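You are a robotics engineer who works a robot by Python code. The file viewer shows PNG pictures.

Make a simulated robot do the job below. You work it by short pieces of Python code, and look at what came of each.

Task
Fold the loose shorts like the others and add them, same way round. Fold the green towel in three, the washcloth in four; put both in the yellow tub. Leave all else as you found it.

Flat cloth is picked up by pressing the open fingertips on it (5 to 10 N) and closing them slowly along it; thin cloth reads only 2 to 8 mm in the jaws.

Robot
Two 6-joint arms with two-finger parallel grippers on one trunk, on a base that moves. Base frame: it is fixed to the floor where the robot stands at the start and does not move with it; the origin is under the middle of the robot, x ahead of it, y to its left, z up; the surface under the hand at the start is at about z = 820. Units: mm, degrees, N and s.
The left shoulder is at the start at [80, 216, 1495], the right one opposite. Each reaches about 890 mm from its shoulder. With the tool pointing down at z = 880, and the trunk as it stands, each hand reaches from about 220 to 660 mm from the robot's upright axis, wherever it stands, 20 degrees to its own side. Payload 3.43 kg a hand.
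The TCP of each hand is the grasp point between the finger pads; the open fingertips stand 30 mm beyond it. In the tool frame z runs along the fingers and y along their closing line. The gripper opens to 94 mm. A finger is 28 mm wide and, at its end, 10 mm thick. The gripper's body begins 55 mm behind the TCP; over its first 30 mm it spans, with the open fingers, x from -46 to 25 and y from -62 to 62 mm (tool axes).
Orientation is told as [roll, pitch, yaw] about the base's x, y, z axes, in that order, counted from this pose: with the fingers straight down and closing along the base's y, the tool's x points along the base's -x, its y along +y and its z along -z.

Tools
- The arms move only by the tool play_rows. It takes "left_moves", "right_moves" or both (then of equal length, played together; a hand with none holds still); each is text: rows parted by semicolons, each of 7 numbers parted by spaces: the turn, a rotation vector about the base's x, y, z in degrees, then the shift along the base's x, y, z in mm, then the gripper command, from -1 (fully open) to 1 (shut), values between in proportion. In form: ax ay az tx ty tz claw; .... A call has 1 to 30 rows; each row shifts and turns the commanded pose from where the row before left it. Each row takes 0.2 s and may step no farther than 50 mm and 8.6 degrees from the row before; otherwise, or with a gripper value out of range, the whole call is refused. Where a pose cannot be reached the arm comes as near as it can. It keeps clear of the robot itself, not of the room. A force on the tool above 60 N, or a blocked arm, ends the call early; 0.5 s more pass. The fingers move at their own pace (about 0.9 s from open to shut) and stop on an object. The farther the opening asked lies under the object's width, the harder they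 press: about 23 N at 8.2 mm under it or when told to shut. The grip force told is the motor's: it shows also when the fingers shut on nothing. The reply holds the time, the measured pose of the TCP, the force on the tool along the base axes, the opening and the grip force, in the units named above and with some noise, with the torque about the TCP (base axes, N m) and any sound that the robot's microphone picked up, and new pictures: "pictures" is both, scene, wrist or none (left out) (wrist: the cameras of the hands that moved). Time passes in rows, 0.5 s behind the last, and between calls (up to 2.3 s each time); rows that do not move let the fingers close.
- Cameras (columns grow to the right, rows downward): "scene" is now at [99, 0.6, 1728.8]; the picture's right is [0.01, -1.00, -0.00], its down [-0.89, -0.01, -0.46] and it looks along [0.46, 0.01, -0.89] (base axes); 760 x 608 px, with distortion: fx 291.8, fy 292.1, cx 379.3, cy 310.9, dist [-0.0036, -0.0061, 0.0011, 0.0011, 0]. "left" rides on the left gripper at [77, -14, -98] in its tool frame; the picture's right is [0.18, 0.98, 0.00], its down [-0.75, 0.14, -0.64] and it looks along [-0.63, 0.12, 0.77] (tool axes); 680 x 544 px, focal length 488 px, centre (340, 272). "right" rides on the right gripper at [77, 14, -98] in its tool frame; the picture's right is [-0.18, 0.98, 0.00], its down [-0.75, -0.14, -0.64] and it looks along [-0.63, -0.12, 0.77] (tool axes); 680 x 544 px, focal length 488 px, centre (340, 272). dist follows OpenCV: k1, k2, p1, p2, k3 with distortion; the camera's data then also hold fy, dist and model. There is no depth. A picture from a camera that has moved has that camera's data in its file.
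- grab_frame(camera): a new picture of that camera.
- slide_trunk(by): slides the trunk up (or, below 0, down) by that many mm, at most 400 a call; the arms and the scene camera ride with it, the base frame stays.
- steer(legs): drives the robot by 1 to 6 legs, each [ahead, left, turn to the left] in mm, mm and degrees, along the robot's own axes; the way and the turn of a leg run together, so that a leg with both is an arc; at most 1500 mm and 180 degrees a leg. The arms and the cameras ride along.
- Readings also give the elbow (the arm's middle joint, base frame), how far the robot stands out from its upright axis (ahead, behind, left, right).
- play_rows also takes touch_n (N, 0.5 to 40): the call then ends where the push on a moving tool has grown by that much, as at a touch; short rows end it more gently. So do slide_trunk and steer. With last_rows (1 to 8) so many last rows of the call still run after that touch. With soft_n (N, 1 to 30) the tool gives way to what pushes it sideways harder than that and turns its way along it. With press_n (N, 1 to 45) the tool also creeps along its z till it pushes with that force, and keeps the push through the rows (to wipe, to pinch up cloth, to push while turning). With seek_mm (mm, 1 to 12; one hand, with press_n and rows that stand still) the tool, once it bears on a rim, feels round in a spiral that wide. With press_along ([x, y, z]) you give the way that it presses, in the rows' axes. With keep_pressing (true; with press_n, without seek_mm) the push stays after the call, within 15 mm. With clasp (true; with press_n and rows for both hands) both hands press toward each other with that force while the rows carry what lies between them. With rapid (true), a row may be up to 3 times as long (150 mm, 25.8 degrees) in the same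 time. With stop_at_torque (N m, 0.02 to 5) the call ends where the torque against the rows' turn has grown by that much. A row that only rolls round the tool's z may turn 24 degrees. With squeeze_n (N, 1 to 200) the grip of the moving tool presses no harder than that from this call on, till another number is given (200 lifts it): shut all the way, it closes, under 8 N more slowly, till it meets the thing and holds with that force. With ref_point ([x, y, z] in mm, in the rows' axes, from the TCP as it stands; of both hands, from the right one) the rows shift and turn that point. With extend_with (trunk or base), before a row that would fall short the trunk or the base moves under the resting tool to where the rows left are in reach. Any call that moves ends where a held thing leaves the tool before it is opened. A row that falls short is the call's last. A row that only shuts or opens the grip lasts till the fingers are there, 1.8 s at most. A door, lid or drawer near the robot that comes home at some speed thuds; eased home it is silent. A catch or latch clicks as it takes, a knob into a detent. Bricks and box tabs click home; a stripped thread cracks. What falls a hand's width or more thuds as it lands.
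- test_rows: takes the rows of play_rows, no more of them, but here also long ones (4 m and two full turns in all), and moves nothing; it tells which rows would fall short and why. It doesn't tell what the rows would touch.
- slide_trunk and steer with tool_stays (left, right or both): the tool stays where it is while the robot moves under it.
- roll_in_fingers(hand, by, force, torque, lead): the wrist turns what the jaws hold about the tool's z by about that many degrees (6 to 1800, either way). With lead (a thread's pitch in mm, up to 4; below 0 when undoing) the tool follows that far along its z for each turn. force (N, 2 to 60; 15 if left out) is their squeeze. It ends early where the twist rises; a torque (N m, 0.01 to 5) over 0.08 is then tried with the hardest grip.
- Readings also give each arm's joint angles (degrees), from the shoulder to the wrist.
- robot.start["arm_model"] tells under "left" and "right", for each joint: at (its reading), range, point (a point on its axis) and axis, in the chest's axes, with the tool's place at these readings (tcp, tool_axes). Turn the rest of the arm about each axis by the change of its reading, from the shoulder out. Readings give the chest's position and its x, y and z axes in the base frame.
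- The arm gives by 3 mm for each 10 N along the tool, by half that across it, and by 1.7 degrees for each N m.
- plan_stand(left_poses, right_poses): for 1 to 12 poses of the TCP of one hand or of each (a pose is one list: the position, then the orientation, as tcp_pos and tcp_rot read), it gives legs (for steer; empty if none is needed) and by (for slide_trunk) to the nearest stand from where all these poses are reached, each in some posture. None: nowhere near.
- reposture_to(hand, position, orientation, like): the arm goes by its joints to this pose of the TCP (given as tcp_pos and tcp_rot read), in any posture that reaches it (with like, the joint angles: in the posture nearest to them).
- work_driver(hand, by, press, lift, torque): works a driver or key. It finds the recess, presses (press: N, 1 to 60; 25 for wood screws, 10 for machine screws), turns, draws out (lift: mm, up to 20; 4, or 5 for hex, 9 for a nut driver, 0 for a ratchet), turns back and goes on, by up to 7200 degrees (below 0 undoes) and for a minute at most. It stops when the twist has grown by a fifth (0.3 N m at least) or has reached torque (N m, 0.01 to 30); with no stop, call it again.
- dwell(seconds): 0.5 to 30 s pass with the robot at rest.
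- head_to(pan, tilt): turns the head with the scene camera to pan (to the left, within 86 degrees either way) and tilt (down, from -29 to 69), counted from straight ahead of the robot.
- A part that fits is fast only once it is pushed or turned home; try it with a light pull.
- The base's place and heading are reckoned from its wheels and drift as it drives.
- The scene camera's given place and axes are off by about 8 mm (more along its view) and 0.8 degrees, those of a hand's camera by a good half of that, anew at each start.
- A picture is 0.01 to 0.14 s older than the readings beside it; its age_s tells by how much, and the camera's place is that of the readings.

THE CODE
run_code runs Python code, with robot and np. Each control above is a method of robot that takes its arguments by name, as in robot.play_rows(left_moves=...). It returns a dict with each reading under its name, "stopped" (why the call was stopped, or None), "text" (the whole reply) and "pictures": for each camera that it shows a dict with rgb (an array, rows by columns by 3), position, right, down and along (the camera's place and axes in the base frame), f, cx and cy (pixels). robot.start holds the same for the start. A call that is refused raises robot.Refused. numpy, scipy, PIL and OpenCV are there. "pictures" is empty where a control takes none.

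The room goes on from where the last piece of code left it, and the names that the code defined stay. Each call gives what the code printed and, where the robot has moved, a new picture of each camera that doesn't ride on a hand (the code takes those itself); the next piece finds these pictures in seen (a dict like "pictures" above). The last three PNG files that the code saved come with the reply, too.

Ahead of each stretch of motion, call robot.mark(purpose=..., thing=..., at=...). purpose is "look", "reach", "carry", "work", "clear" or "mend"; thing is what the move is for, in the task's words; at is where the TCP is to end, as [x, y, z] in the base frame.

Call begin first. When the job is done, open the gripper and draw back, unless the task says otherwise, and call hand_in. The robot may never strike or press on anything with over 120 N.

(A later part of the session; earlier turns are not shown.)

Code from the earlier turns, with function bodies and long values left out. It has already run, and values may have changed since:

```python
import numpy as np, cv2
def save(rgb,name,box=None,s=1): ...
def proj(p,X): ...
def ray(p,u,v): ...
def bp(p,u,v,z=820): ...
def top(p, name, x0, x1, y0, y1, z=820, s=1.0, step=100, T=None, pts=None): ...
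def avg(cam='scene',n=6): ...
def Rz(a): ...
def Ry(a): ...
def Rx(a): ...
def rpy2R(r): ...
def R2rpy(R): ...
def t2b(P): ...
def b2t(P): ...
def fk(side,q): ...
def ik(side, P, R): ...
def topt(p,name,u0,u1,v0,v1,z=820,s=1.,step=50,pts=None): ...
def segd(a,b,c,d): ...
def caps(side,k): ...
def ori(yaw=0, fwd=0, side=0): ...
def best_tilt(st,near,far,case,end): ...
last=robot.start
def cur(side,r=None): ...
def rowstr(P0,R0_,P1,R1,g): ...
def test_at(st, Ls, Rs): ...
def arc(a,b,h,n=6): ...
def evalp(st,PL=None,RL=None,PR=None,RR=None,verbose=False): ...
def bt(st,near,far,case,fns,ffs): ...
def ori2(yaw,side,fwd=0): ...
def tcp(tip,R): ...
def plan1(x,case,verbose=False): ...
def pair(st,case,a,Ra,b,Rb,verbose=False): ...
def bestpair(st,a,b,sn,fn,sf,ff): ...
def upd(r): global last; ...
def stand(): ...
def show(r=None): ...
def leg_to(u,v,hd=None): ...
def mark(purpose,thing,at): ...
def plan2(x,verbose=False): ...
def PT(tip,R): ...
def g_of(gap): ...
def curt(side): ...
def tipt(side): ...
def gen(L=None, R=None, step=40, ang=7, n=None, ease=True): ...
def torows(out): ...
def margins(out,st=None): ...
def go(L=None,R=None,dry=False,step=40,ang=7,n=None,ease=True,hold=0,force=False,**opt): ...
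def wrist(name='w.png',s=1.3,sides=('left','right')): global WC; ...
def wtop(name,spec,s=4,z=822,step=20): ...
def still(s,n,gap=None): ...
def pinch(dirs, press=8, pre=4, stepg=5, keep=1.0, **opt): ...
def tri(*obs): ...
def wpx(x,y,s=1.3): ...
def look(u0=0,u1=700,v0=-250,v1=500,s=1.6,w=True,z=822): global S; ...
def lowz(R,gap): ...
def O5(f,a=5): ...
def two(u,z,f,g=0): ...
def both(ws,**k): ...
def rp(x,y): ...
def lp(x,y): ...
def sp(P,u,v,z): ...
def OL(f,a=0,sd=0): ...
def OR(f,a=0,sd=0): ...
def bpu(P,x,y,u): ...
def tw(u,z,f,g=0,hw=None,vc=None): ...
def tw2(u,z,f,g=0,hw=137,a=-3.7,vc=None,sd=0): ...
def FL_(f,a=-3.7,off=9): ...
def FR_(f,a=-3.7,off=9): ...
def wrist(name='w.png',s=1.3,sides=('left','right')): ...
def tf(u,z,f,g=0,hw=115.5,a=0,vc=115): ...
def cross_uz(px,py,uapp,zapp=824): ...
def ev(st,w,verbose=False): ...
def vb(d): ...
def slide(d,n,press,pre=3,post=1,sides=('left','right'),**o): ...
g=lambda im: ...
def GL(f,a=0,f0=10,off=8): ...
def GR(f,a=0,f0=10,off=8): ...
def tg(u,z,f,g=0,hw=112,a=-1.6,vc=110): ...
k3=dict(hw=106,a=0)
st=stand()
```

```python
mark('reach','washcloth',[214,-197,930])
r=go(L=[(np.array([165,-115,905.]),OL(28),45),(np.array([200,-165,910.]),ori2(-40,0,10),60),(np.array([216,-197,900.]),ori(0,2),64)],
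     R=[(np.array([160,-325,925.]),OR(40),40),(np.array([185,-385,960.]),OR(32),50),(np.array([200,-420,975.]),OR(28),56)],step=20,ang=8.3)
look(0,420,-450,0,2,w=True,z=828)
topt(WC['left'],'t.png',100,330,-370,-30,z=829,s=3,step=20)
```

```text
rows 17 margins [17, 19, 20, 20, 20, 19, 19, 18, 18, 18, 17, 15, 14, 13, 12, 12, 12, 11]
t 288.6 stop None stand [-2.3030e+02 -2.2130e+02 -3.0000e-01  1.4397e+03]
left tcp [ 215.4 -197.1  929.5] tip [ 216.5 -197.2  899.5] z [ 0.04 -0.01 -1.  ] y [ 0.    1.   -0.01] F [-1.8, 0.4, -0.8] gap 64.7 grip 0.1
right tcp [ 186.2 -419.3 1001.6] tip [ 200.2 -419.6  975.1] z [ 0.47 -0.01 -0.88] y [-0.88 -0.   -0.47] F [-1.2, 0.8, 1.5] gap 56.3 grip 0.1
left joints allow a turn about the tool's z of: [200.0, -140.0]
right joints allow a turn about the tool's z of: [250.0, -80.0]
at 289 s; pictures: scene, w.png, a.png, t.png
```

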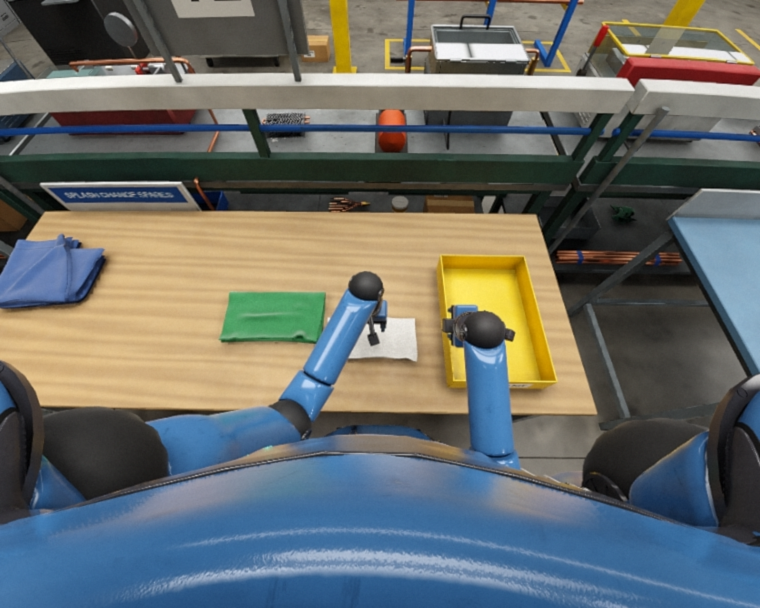

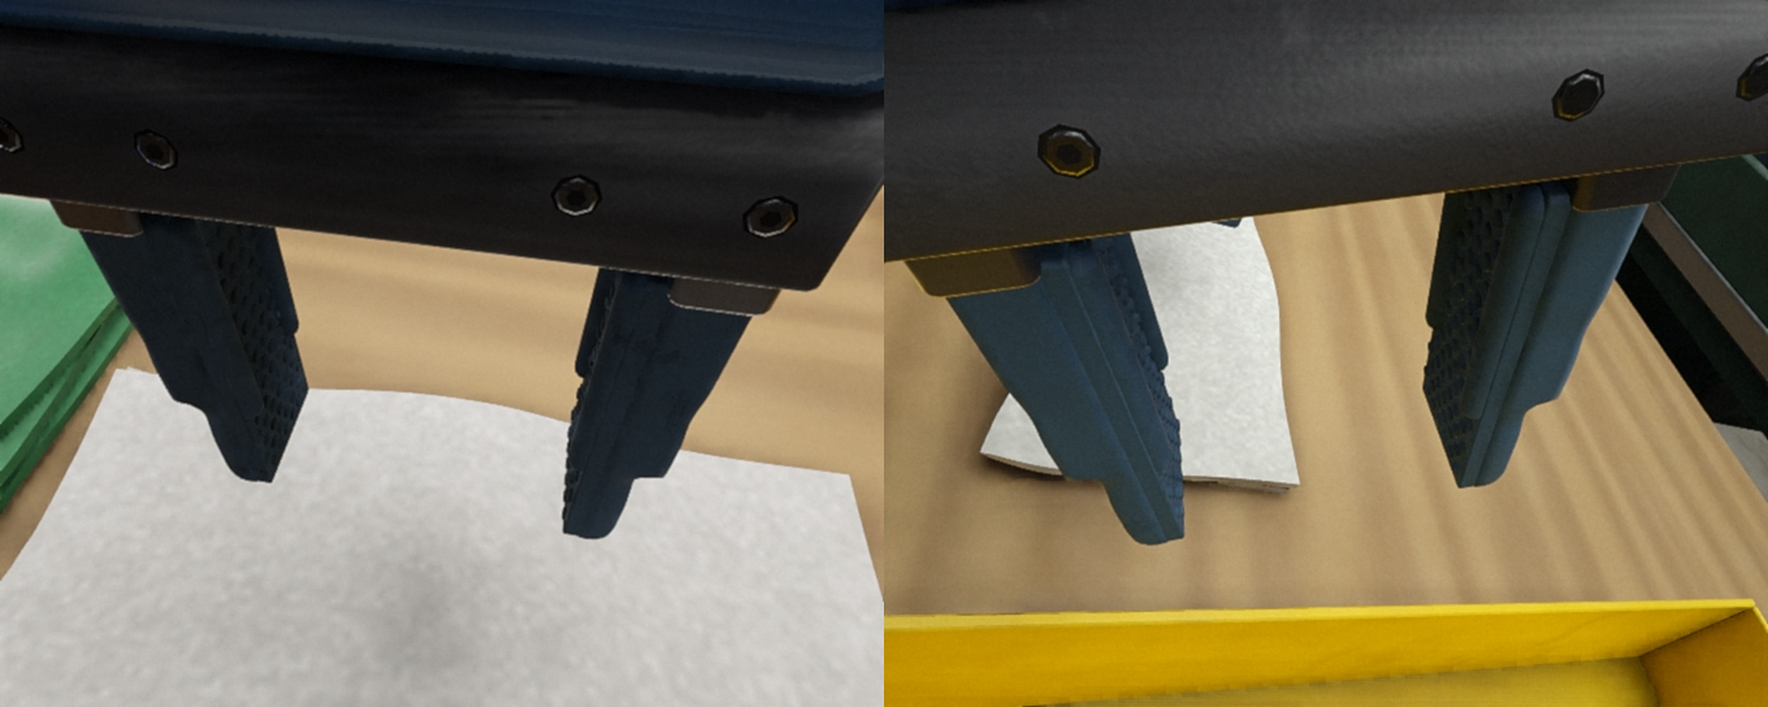

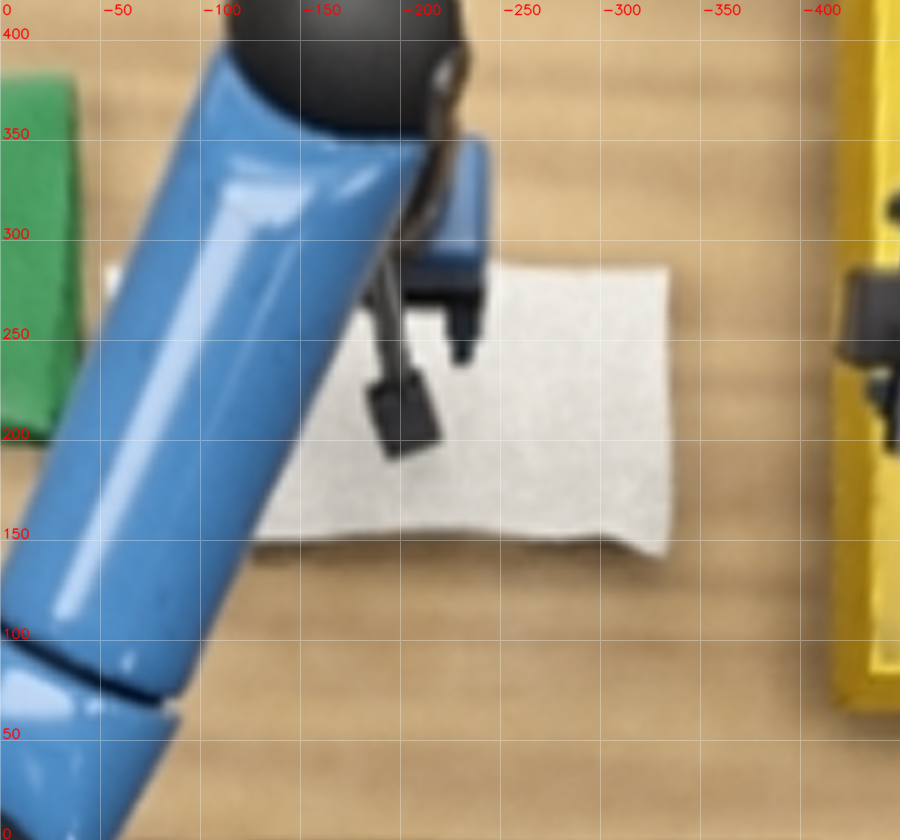

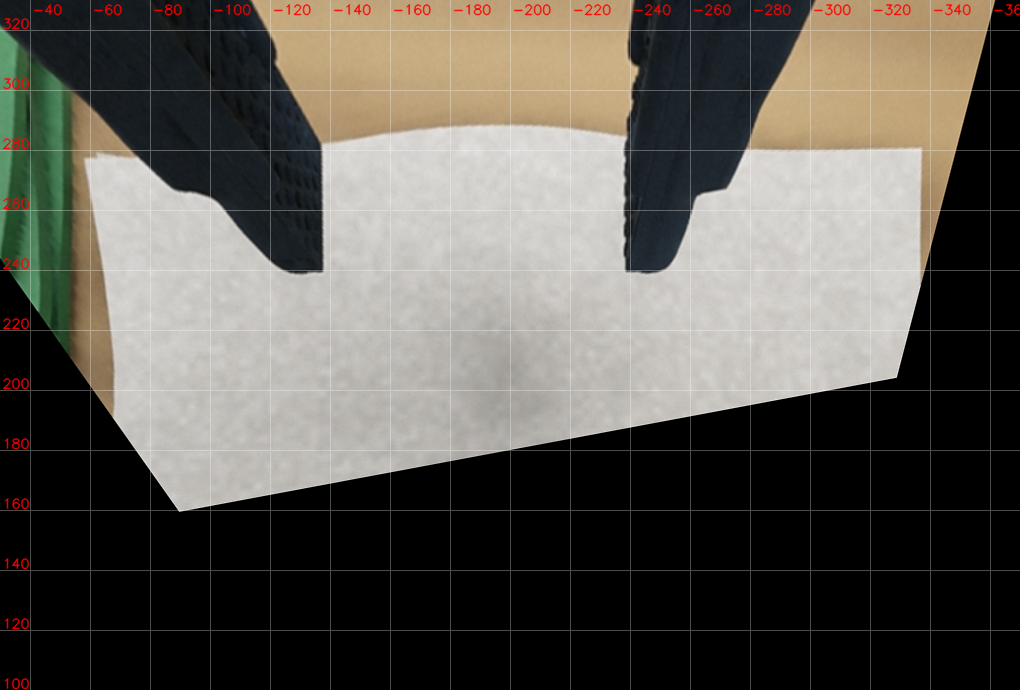

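```python
mark('reach','washcloth',[213,-200,864])
r=go(L=[(np.array([213,-200.5,834.]),ori(1),62)],step=20)
mark('work','washcloth',[213,-200,858])
r=pinch(dict(left=0),press=8,pre=3,press_along=[0,0,-1])
look(0,420,-450,0,2,w=True,z=828)
```

```text
rows 4 margins [12, 14, 16, 16, 16]
t 289.8 stop None stand [-2.3030e+02 -2.2130e+02 -3.0000e-01  1.4397e+03]
left tcp [ 212.9 -200.   864.1] tip [ 212.9 -200.1  834.1] z [ 0. -0. -1.] y [-0.02  1.   -0.  ] F [0.1, -1.2, -0.4] gap 61.7 grip 0.1
right tcp [ 186.2 -419.3 1001.6] tip [ 200.2 -419.6  975.1] z [ 0.47 -0.01 -0.88] y [-0.88 -0.   -0.47] F [-1.2, 0.7, 1.5] gap 56.3 grip 0.1
left joints allow a turn about the tool's z of: [200.0, -140.0]
t 293.7 stop None stand [-2.3030e+02 -2.2130e+02 -3.0000e-01  1.4397e+03]
left tcp [ 213.2 -200.8  857.8] tip [ 213.2 -200.9  827.8] z [ 0. -0. -1.] y [-0.02  1.   -0.  ] F [-1.6, -0.6, 8.2] gap 13.9 grip 21.6
right tcp [ 185.6 -419.5 1001.8] tip [ 199.7 -419.7  975.3] z [ 0.47 -0.01 -0.88] y [-0.88 -0.   -0.47] F [-1.4, 0.8, 1.5] gap 56.3 grip 0.1
left joints allow a turn about the tool's z of: [200.0, -140.0]
at 294 s; pictures: scene, w.png, a.png
```

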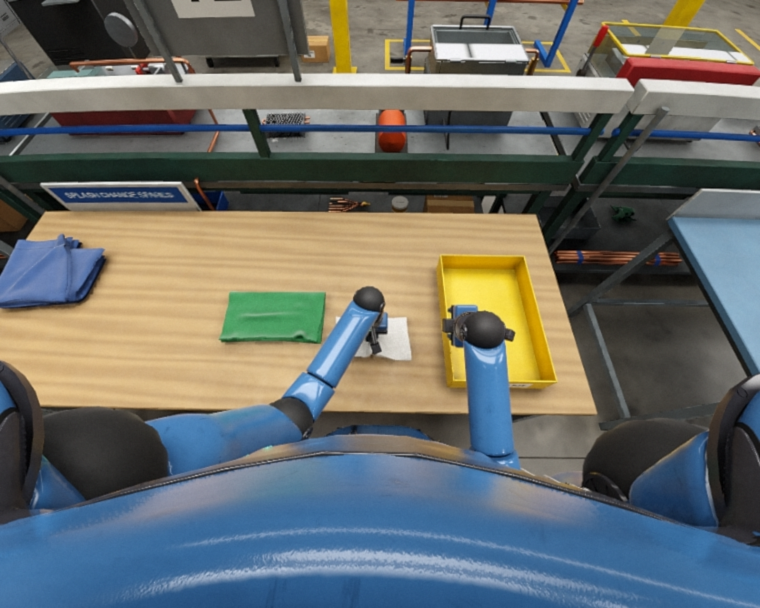

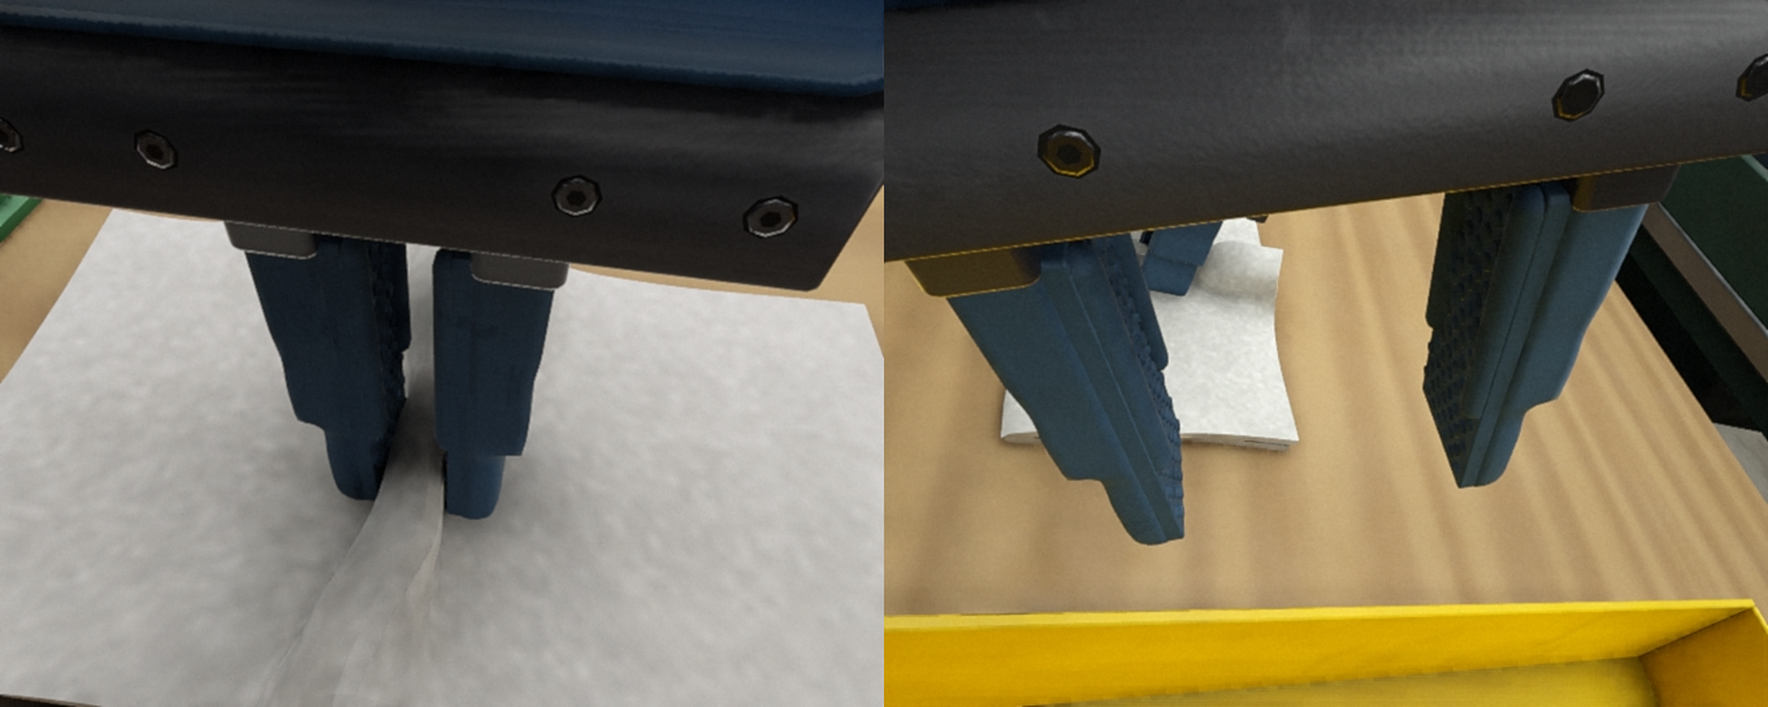

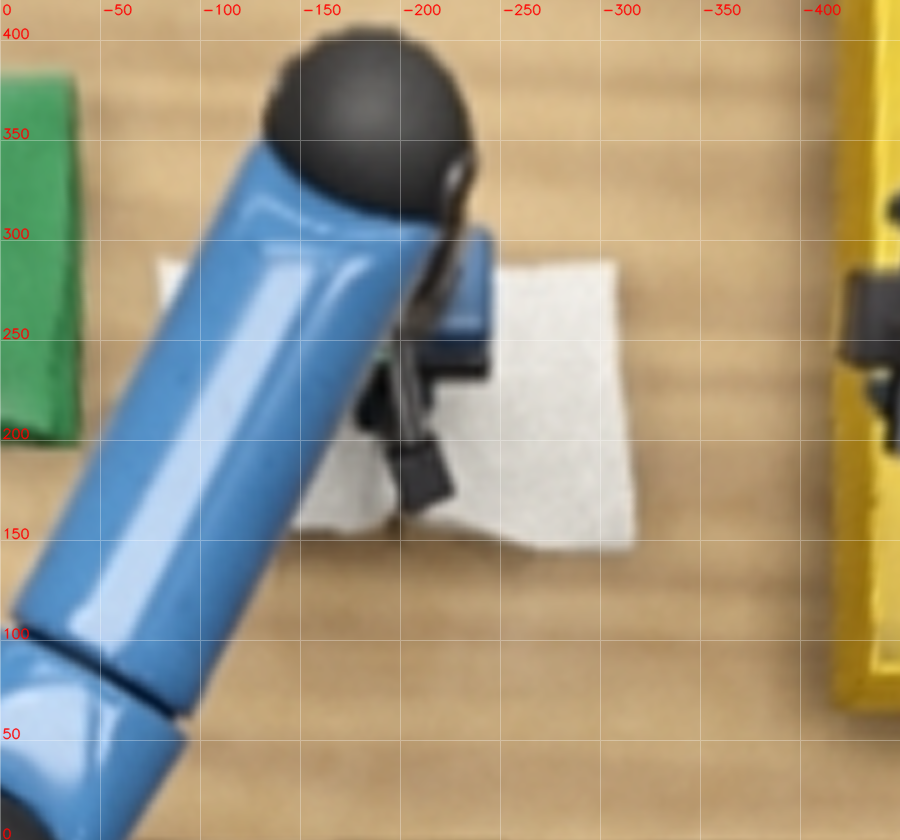

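```python
st=stand()
def e1(st,tip,R_,side='left'):
    P=tcp(np.array(tip,float),R_)
    return round(evalp(st,P,R_) if side=='left' else evalp(st,None,None,P,R_))
for sd in (0,-15,-30,-45):
    print(sd,[e1(st,t,ori2(0,sd,f)) for t,f in (([213,-200,900],0),([230,-190,960],0),([260,-180,1000],0),([284,-170,1005],0),([284,-170,1005],8))])
for u0,v0,zs in ((-230,114,1440),(-230,60,1440),(-230,0,1440),(-200,114,1440),(-230,114,1480)):
    s=[u0,v0,0,zs]
    print(s,[e1(s,t,ori2(0,sd)) for t,sd in (([284,20,1005],-30),([284,50,970],-40),([284,120,915],-48),([284,180,868],-50),([284,215,895],-45))],
          round(ev(s,tw2(284,840,0,hw=140,a=0,vc=114))),round(ev(s,tw2(284,960,0,hw=135,a=0,vc=114))),round(ev(s,tw2(284,960,8,hw=135,a=0,vc=114))))
```

```text
0 [10, 0, -5, -4, 1]
-15 [16, 6, 0, 0, 6]
-30 [21, 12, 6, 5, 11]
-45 [23, 16, 11, 11, 16]
[-230, 114, 0, 1440] [16, 23, 24, 25, 20] 22 1 8
[-230, 60, 0, 1440] [12, 19, 21, 22, 16] 22 1 8
[-230, 0, 0, 1440] [8, 14, 16, 17, 12] 22 1 8
[-200, 114, 0, 1440] [15, 23, 24, 25, 18] 21 0 6
[-230, 114, 0, 1480] [22, 23, 25, 24, 25] 24 8 15
at 294 s; pictures: none, as the robot has not moved
```

```python
mark('work','washcloth',[275,-170,1028])
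r=go(L=[(np.array([215,-200.5,850.]),ori(1),0),(np.array([228,-199,910.]),ori2(1,-6),0),(np.array([255,-193,968.]),ori2(0.5,-18,2),0),(np.array([278,-185,1002.]),ori2(0,-28,2),0)],step=20)
look(0,520,-450,0,2,w=True,z=828)
```

```text
rows 11 margins [16, 16, 16, 16, 13, 11, 10, 9, 8, 8, 7, 7]
t 297.1 stop None stand [-2.3030e+02 -2.2130e+02 -3.0000e-01  1.4397e+03]
left tcp [ 276.8 -170.6 1024.3] tip [ 277.8 -184.4  997.7] z [ 0.03 -0.46 -0.89] y [ 0.01  0.89 -0.46] F [-2.1, -0.2, -2.4] gap 10.1 grip 18.3
right tcp [ 186.3 -419.3 1001.5] tip [ 200.3 -419.5  975. ] z [ 0.47 -0.01 -0.88] y [-0.88 -0.   -0.47] F [-1.2, -0.1, 1.2] gap 56.3 grip 0.1
left joints allow a turn about the tool's z of: [190.0, -150.0]
at 299 s; pictures: scene, w.png, a.png
```

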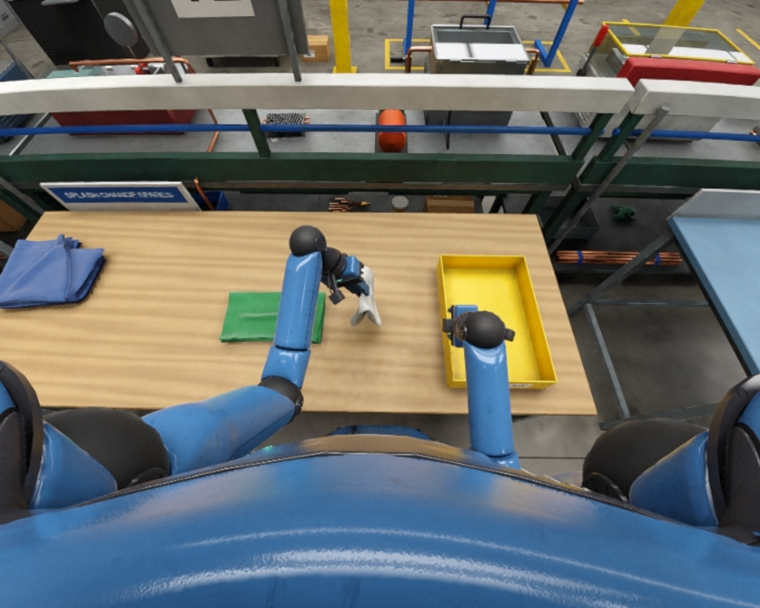

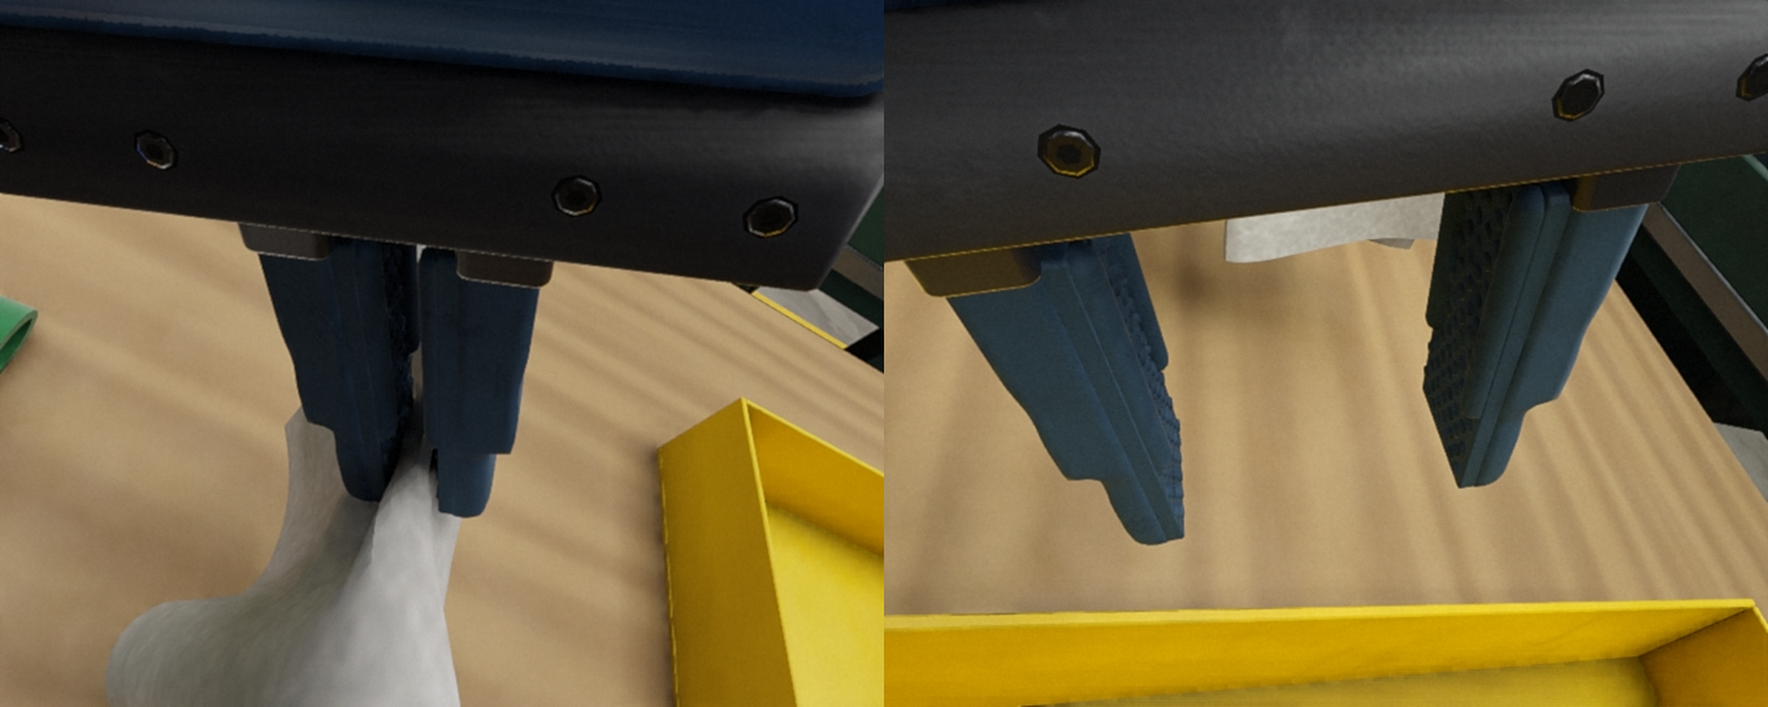

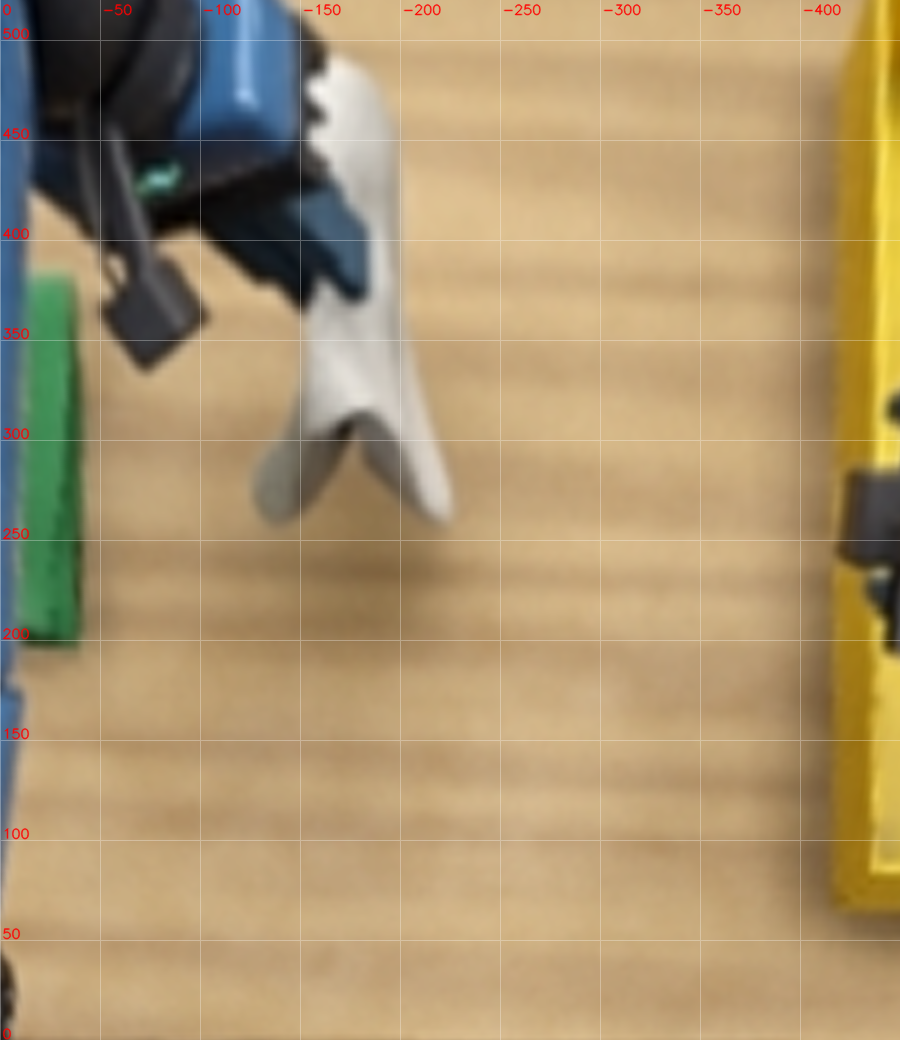

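```python
def pair(c,z,a,hw=140,fw=0,hd=0,g=0,tin=0):
    # hands on a line turned by a; fw: lean of both tools along the robot's heading hd
    d=np.array([-np.sin(np.radians(a)),np.cos(np.radians(a)),0])*hw; c=np.array([c[0],c[1],z],float)
    Q=Rz(hd)@Ry(-fw)@Rz(-hd)
    return (c+d,Q@OL(0,a,-tin),g),(c-d,Q@OR(0,a,tin),g)
res=[]
for zs in (1440,1480,1520):
  for hd in (-30,-40,-50,-60):
    for u0 in (-200,-240):
      for v0 in (-400,-330,-260,-190):
        s=[u0,v0,hd,zs]
        m=[ev(s,pair((279,-565),842,-90)),ev(s,pair((279,-565),995,-90,hw=132,fw=6,hd=hd))]
        res.append((round(min(m)),s,np.round(m)))
res.sort(key=lambda x:-x[0])
for x in res[:14]: print(x)
for zs in (1440,1480,1520):
  for v0 in (-30,20,70,114):
    s=[-230,v0,0,zs]
    print(s,[e1(s,t,ori2(0,sd)) for t,sd in (([284,0,1000],-55),([284,50,970],-55),([284,120,915],-55),([284,180,868],-52),([284,215,895],-45))],round(ev(s,pair((284,114),838,0))),round(ev(s,pair((284,114),995,0,hw=132,fw=6))),round(ev(s,pair((284,v0),995,-40,hw=132,fw=6))))
print(last['text'][:1500])
```

```text
(11, [-200, -260, -60, 1480], array([11., 11.]))
(8, [-240, -260, -60, 1440], array([10.,  8.]))
(7, [-200, -330, -50, 1480], array([13.,  7.]))
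(6, [-200, -400, -40, 1520], array([6., 9.]))
(5, [-200, -400, -40, 1480], array([11.,  5.]))
(5, [-240, -400, -40, 1480], array([5., 7.]))
(4, [-240, -330, -50, 1440], array([12.,  4.]))
(4, [-200, -260, -60, 1440], array([13.,  4.]))
(4, [-200, -400, -30, 1480], array([4., 4.]))
(3, [-200, -190, -60, 1440], array([3., 7.]))
(3, [-240, -330, -60, 1440], array([5., 3.]))
(3, [-240, -330, -50, 1480], array([ 3., 10.]))
(3, [-200, -330, -60, 1480], array([6., 3.]))
(3, [-240, -330, -60, 1480], array([5., 3.]))
[-230, -30, 0, 1440] [16, 14, 13, 16, 10] 22 0 -3
[-230, 20, 0, 1440] [22, 19, 18, 19, 13] 22 0 -3
[-230, 70, 0, 1440] [24, 24, 23, 23, 16] 22 0 -3
[-230, 114, 0, 1440] [23, 24, 25, 25, 20] 23 0 -3
[-230, -30, 0, 1480] [20, 18, 18, 10, 17] 22 7 4
[-230, 20, 0, 1480] [24, 24, 23, 15, 19] 23 7 4
[-230, 70, 0, 1480] [24, 24, 25, 19, 22] 24 7 4
[-230, 114, 0, 1480] [23, 24, 25, 21, 25] 24 7 4
[-230, -30, 0, 1520] [25, 23, 15, -5, 10] 11 14 11
[-230, 20, 0, 1520] [24, 25, 19, 1, 17] 18 14 11
[-230, 70, 0, 1520] [24, 24, 21, 5, 21] 24 14 11
[-230, 114, 0, 1520] [23, 24, 21, 7, 24] 24 14 11
t: 297.1
left_tcp_pos: [665.9, -325.8, 1024.3]
left_tcp_rot: [-27.5, -2.1, -12.5]
left_ft_force: [-2.1, -0.2, -2.4]
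left_wrist_torque: [-0.08, -0.3, -0.09]
left_finger_gap: 10.1
left_grip_force: 18.3
left_joint angles: [-8.9, 13.9, 0.0, 102.8, 28.1, -107.5, 19.7]
left_elbow: [401.0, -120.0, 1096.9]
right_tcp_pos: [522.7, -548.4, 1001.5]
right_tcp_rot: [-27.9, 0.4, 77.1]
right_ft_force: [-1.2, -0.1, 1.2]
right_wrist_torque: [-0.13, -0.03, -0.11]
right_finger_gap: 56.3
right_grip_force: 0.1
right_joint angles: [-5.5, -15.5, 0.0, 130.8, -2.8, -87.5, -85.4]
right_elbow: [129.0, -486.0, 1081.0]
left joints allow a turn about the tool's z of: [190.0, -150.0]
trunk travel left (down, up): [-771.0, 69.0]
robot x, y, heading: [160.2, -263.2, -13.1]
stands out: [550.0, 380.0, 370.0, 350.0]
chest position: [160.6, -265.7, 1439.7]
chest axes: [[0.9741, -0.2261, -0.0002], [0.2261, 0.9741, 0.0], [0.0001, -0.0001, 1.0]]
head pan, tilt: [0.6, 62.4]
at 299 s; pictures: none, as the robot has not moved
```

```python
mark('carry','washcloth',[284,35,1010])
r=upd(robot.steer(legs=[leg_to(-230,-40,0)])); show()
t=tipt('left')
r=go(L=[(np.array([283,max(t[1]+8,4),993.]),ori2(0,-56,0),0)],step=15,ang=6)
look(100,520,-150,320,2,w=True,z=842)
```

```text
t 301.0 stop None stand [-2.3050e+02 -3.7900e+01  1.0000e-01  1.4397e+03]
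left tcp [ 278.3   17.8 1023.8] tip [279.4   3.9 997.2] z [ 0.04 -0.46 -0.89] y [ 0.01  0.89 -0.46] F [0.1, -2.2, -2.0] gap 9.9 grip 18.2
right tcp [ 188.6 -231.8 1001.6] tip [ 202.6 -231.8  975.1] z [ 0.47 -0.   -0.88] y [-0.88 -0.   -0.47] F [-0.9, 0.3, -0.5] gap 56.3 grip 0.0
rows 6 margins [8, 9, 11, 12, 14, 15, 15]
t 304.0 stop None stand [-2.3050e+02 -3.8200e+01  1.0000e-01  1.4397e+03]
left tcp [ 283.    35.8 1010.6] tip [283.2  11.  993.7] z [ 0.01 -0.83 -0.56] y [ 0.    0.56 -0.83] F [-2.3, -2.4, 0.1] gap 9.2 grip 17.3
right tcp [ 188.5 -233.6 1001.2] tip [ 202.6 -233.7  974.7] z [ 0.47 -0.   -0.88] y [-0.88 -0.   -0.47] F [-0.3, 0.9, 0.3] gap 56.3 grip 0.0
left joints allow a turn about the tool's z of: [180.0, -160.0]
at 305 s; pictures: scene, w.png, a.png
```

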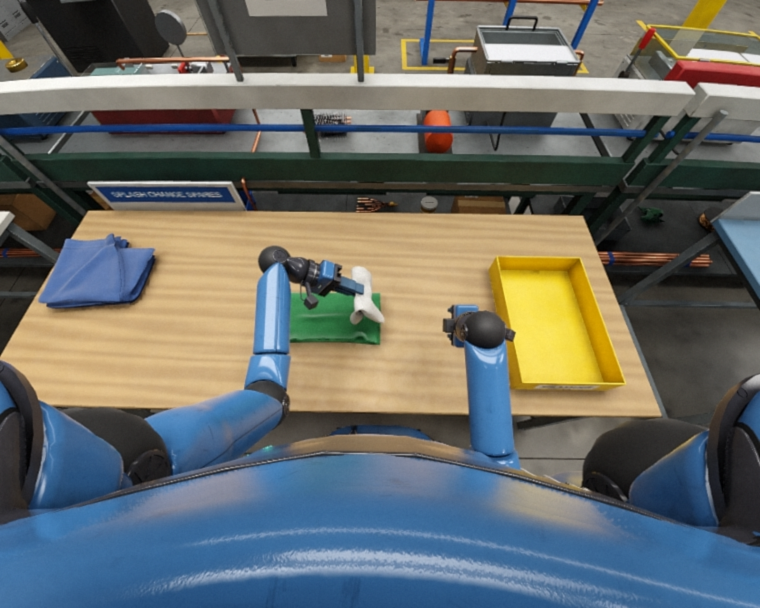

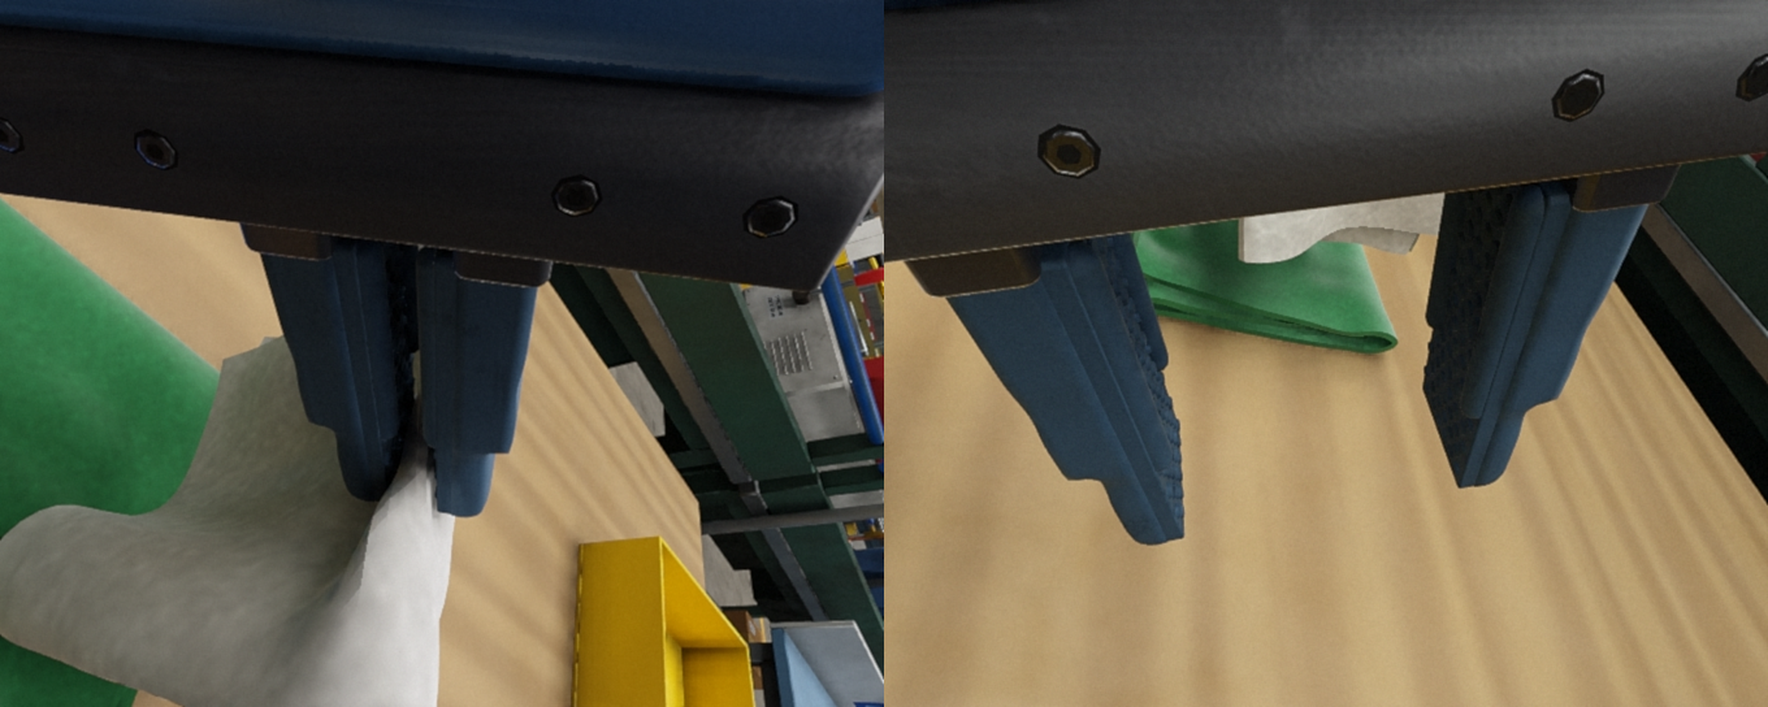

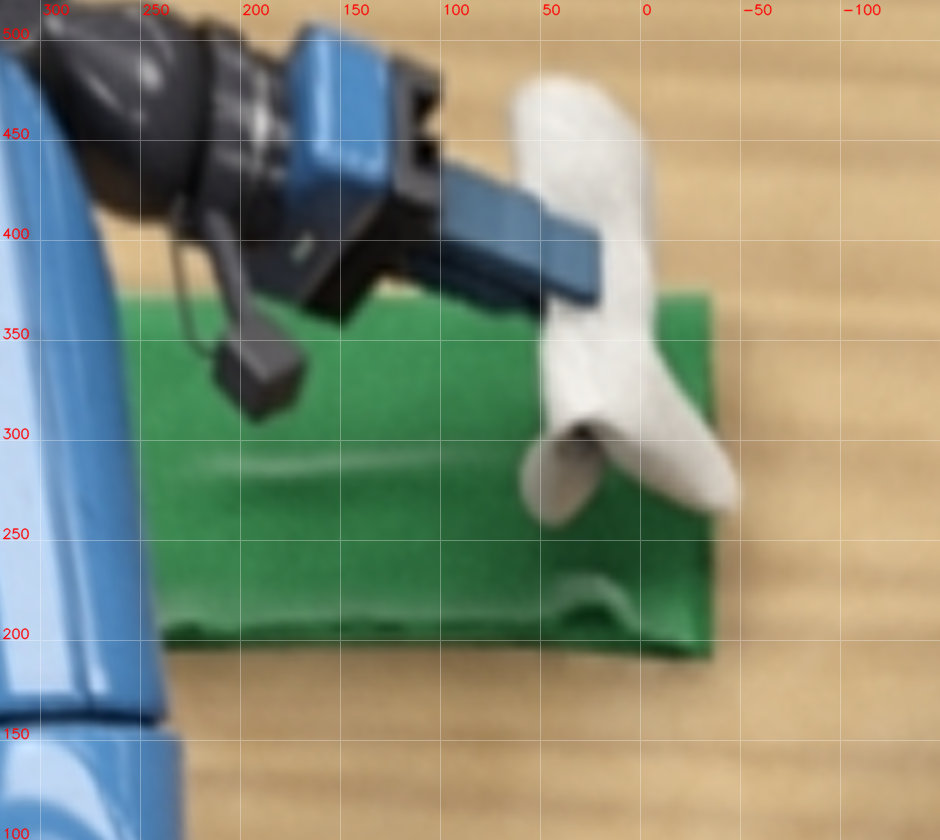

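```python
mark('carry','washcloth',[282,120,945])
W=lambda v,z,s,g=0,u=282:(np.array([u,v,z],float),ori2(0,s),g)
r=go(L=[W(16,972,-60),W(34,957,-62),W(66,944,-62),W(98,926,-60)],step=16)
look(100,520,-150,320,2,w=True,z=842)
```

```text
rows 9 margins [15, 16, 16, 16, 16, 16, 15, 14, 13, 13]
t 307.3 stop None stand [-2.3050e+02 -3.8200e+01  1.0000e-01  1.4397e+03]
left tcp [281.5 124.5 940.9] tip [281.3  98.4 926. ] z [-0.01 -0.87 -0.5 ] y [-0.    0.5  -0.87] F [-1.1, -2.7, 0.4] gap 9.2 grip 16.5
right tcp [ 188.5 -233.5 1001.3] tip [ 202.5 -233.6  974.8] z [ 0.47 -0.   -0.88] y [-0.88 -0.   -0.47] F [-0.4, 1.0, 0.2] gap 56.3 grip 0.0
left joints allow a turn about the tool's z of: [160.0, -180.0]
at 308 s; pictures: scene, w.png, a.png
```

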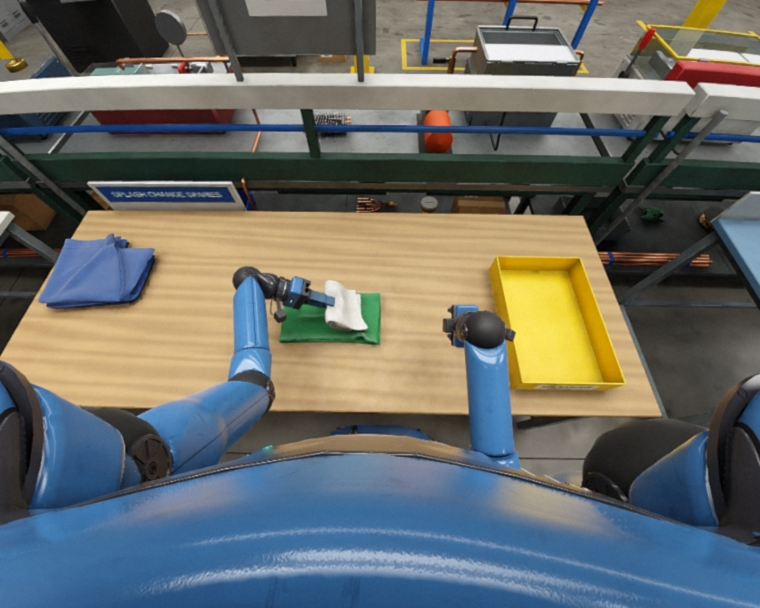

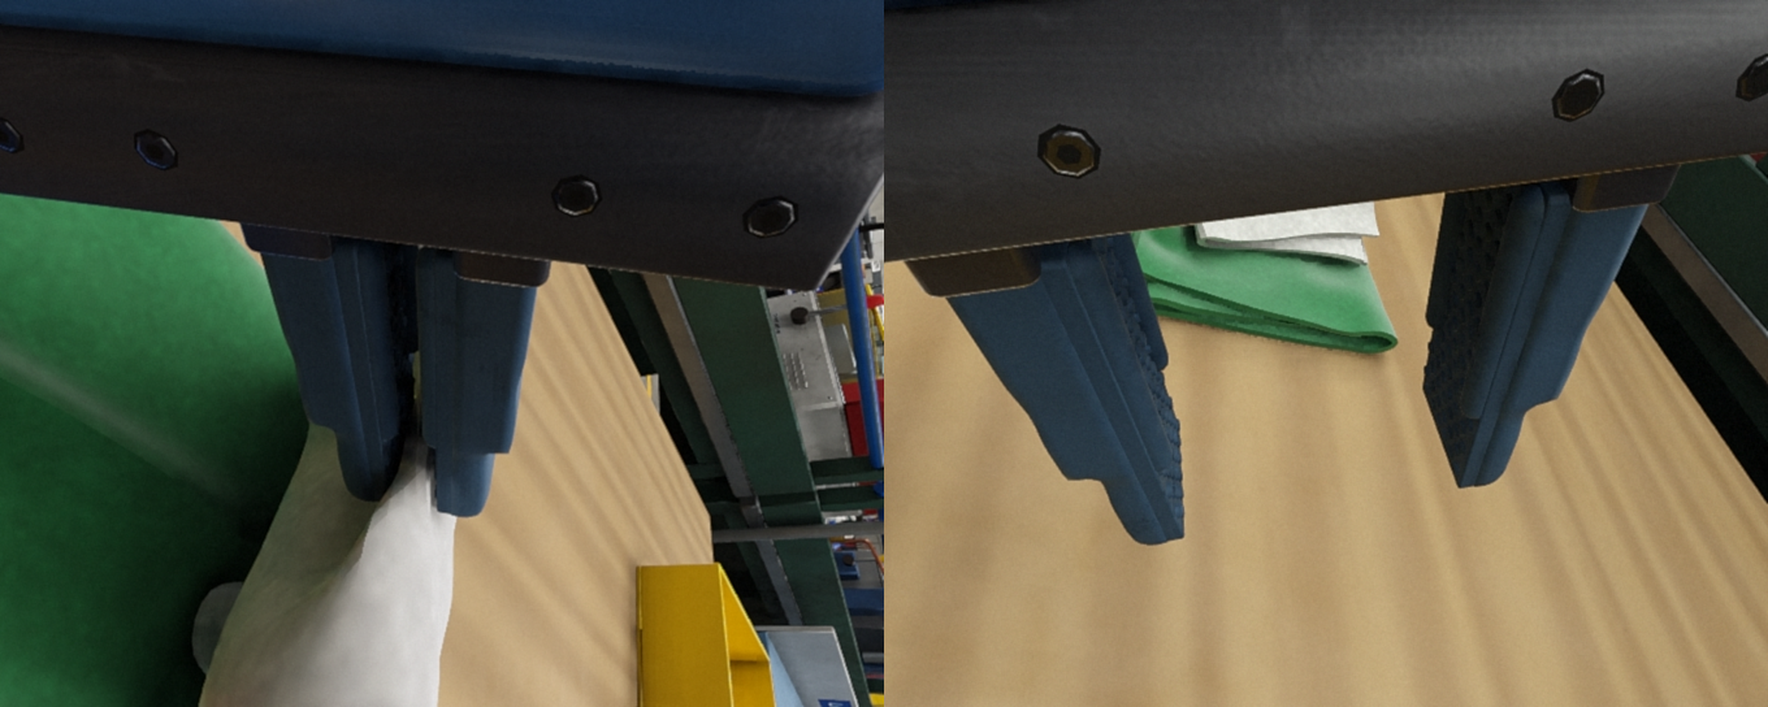

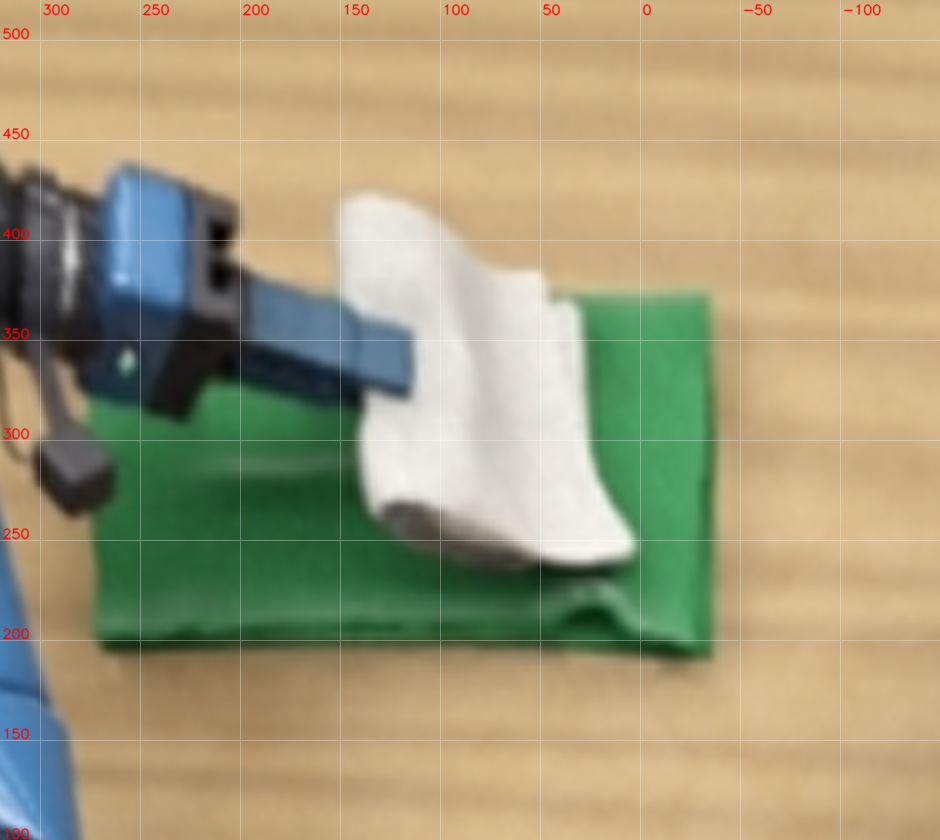

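```python
Rr=np.rot90(avg('right',5)['rgb'],2); L=np.rot90(avg('left',3)['rgb'],2); S=avg('scene',6)
a=cv2.resize(Rr[140:280,190:410],None,fx=6,fy=6,interpolation=cv2.INTER_CUBIC)
b=cv2.resize(g(L[324:544,100:320]),None,fx=3,fy=3,interpolation=cv2.INTER_CUBIC)
c=cv2.resize(S['rgb'][275:341,315:381],None,fx=10,fy=10,interpolation=cv2.INTER_CUBIC)
save(np.vstack([a,np.hstack([b,c])]),'z.png')
for px in [(1198,243),(1366,263),(1378,233),(1197,232)]: print(px,b2t(bp(*wpx(*px),845)).round())
for px in [(194,630),(215,586),(208,672)]: print(px,b2t(bp(*wpx(*px),848)).round())
```

```text
(1198, 243) [237.   6. 845.]
(1366, 263) [369.  35. 845.]
(1378, 233) [393.  80. 845.]
(1197, 232) [237.  16. 845.]
(194, 630) [246.  80. 848.]
(215, 586) [259.  80. 848.]
(208, 672) [239.  71. 848.]
at 308 s; pictures: z.png
```

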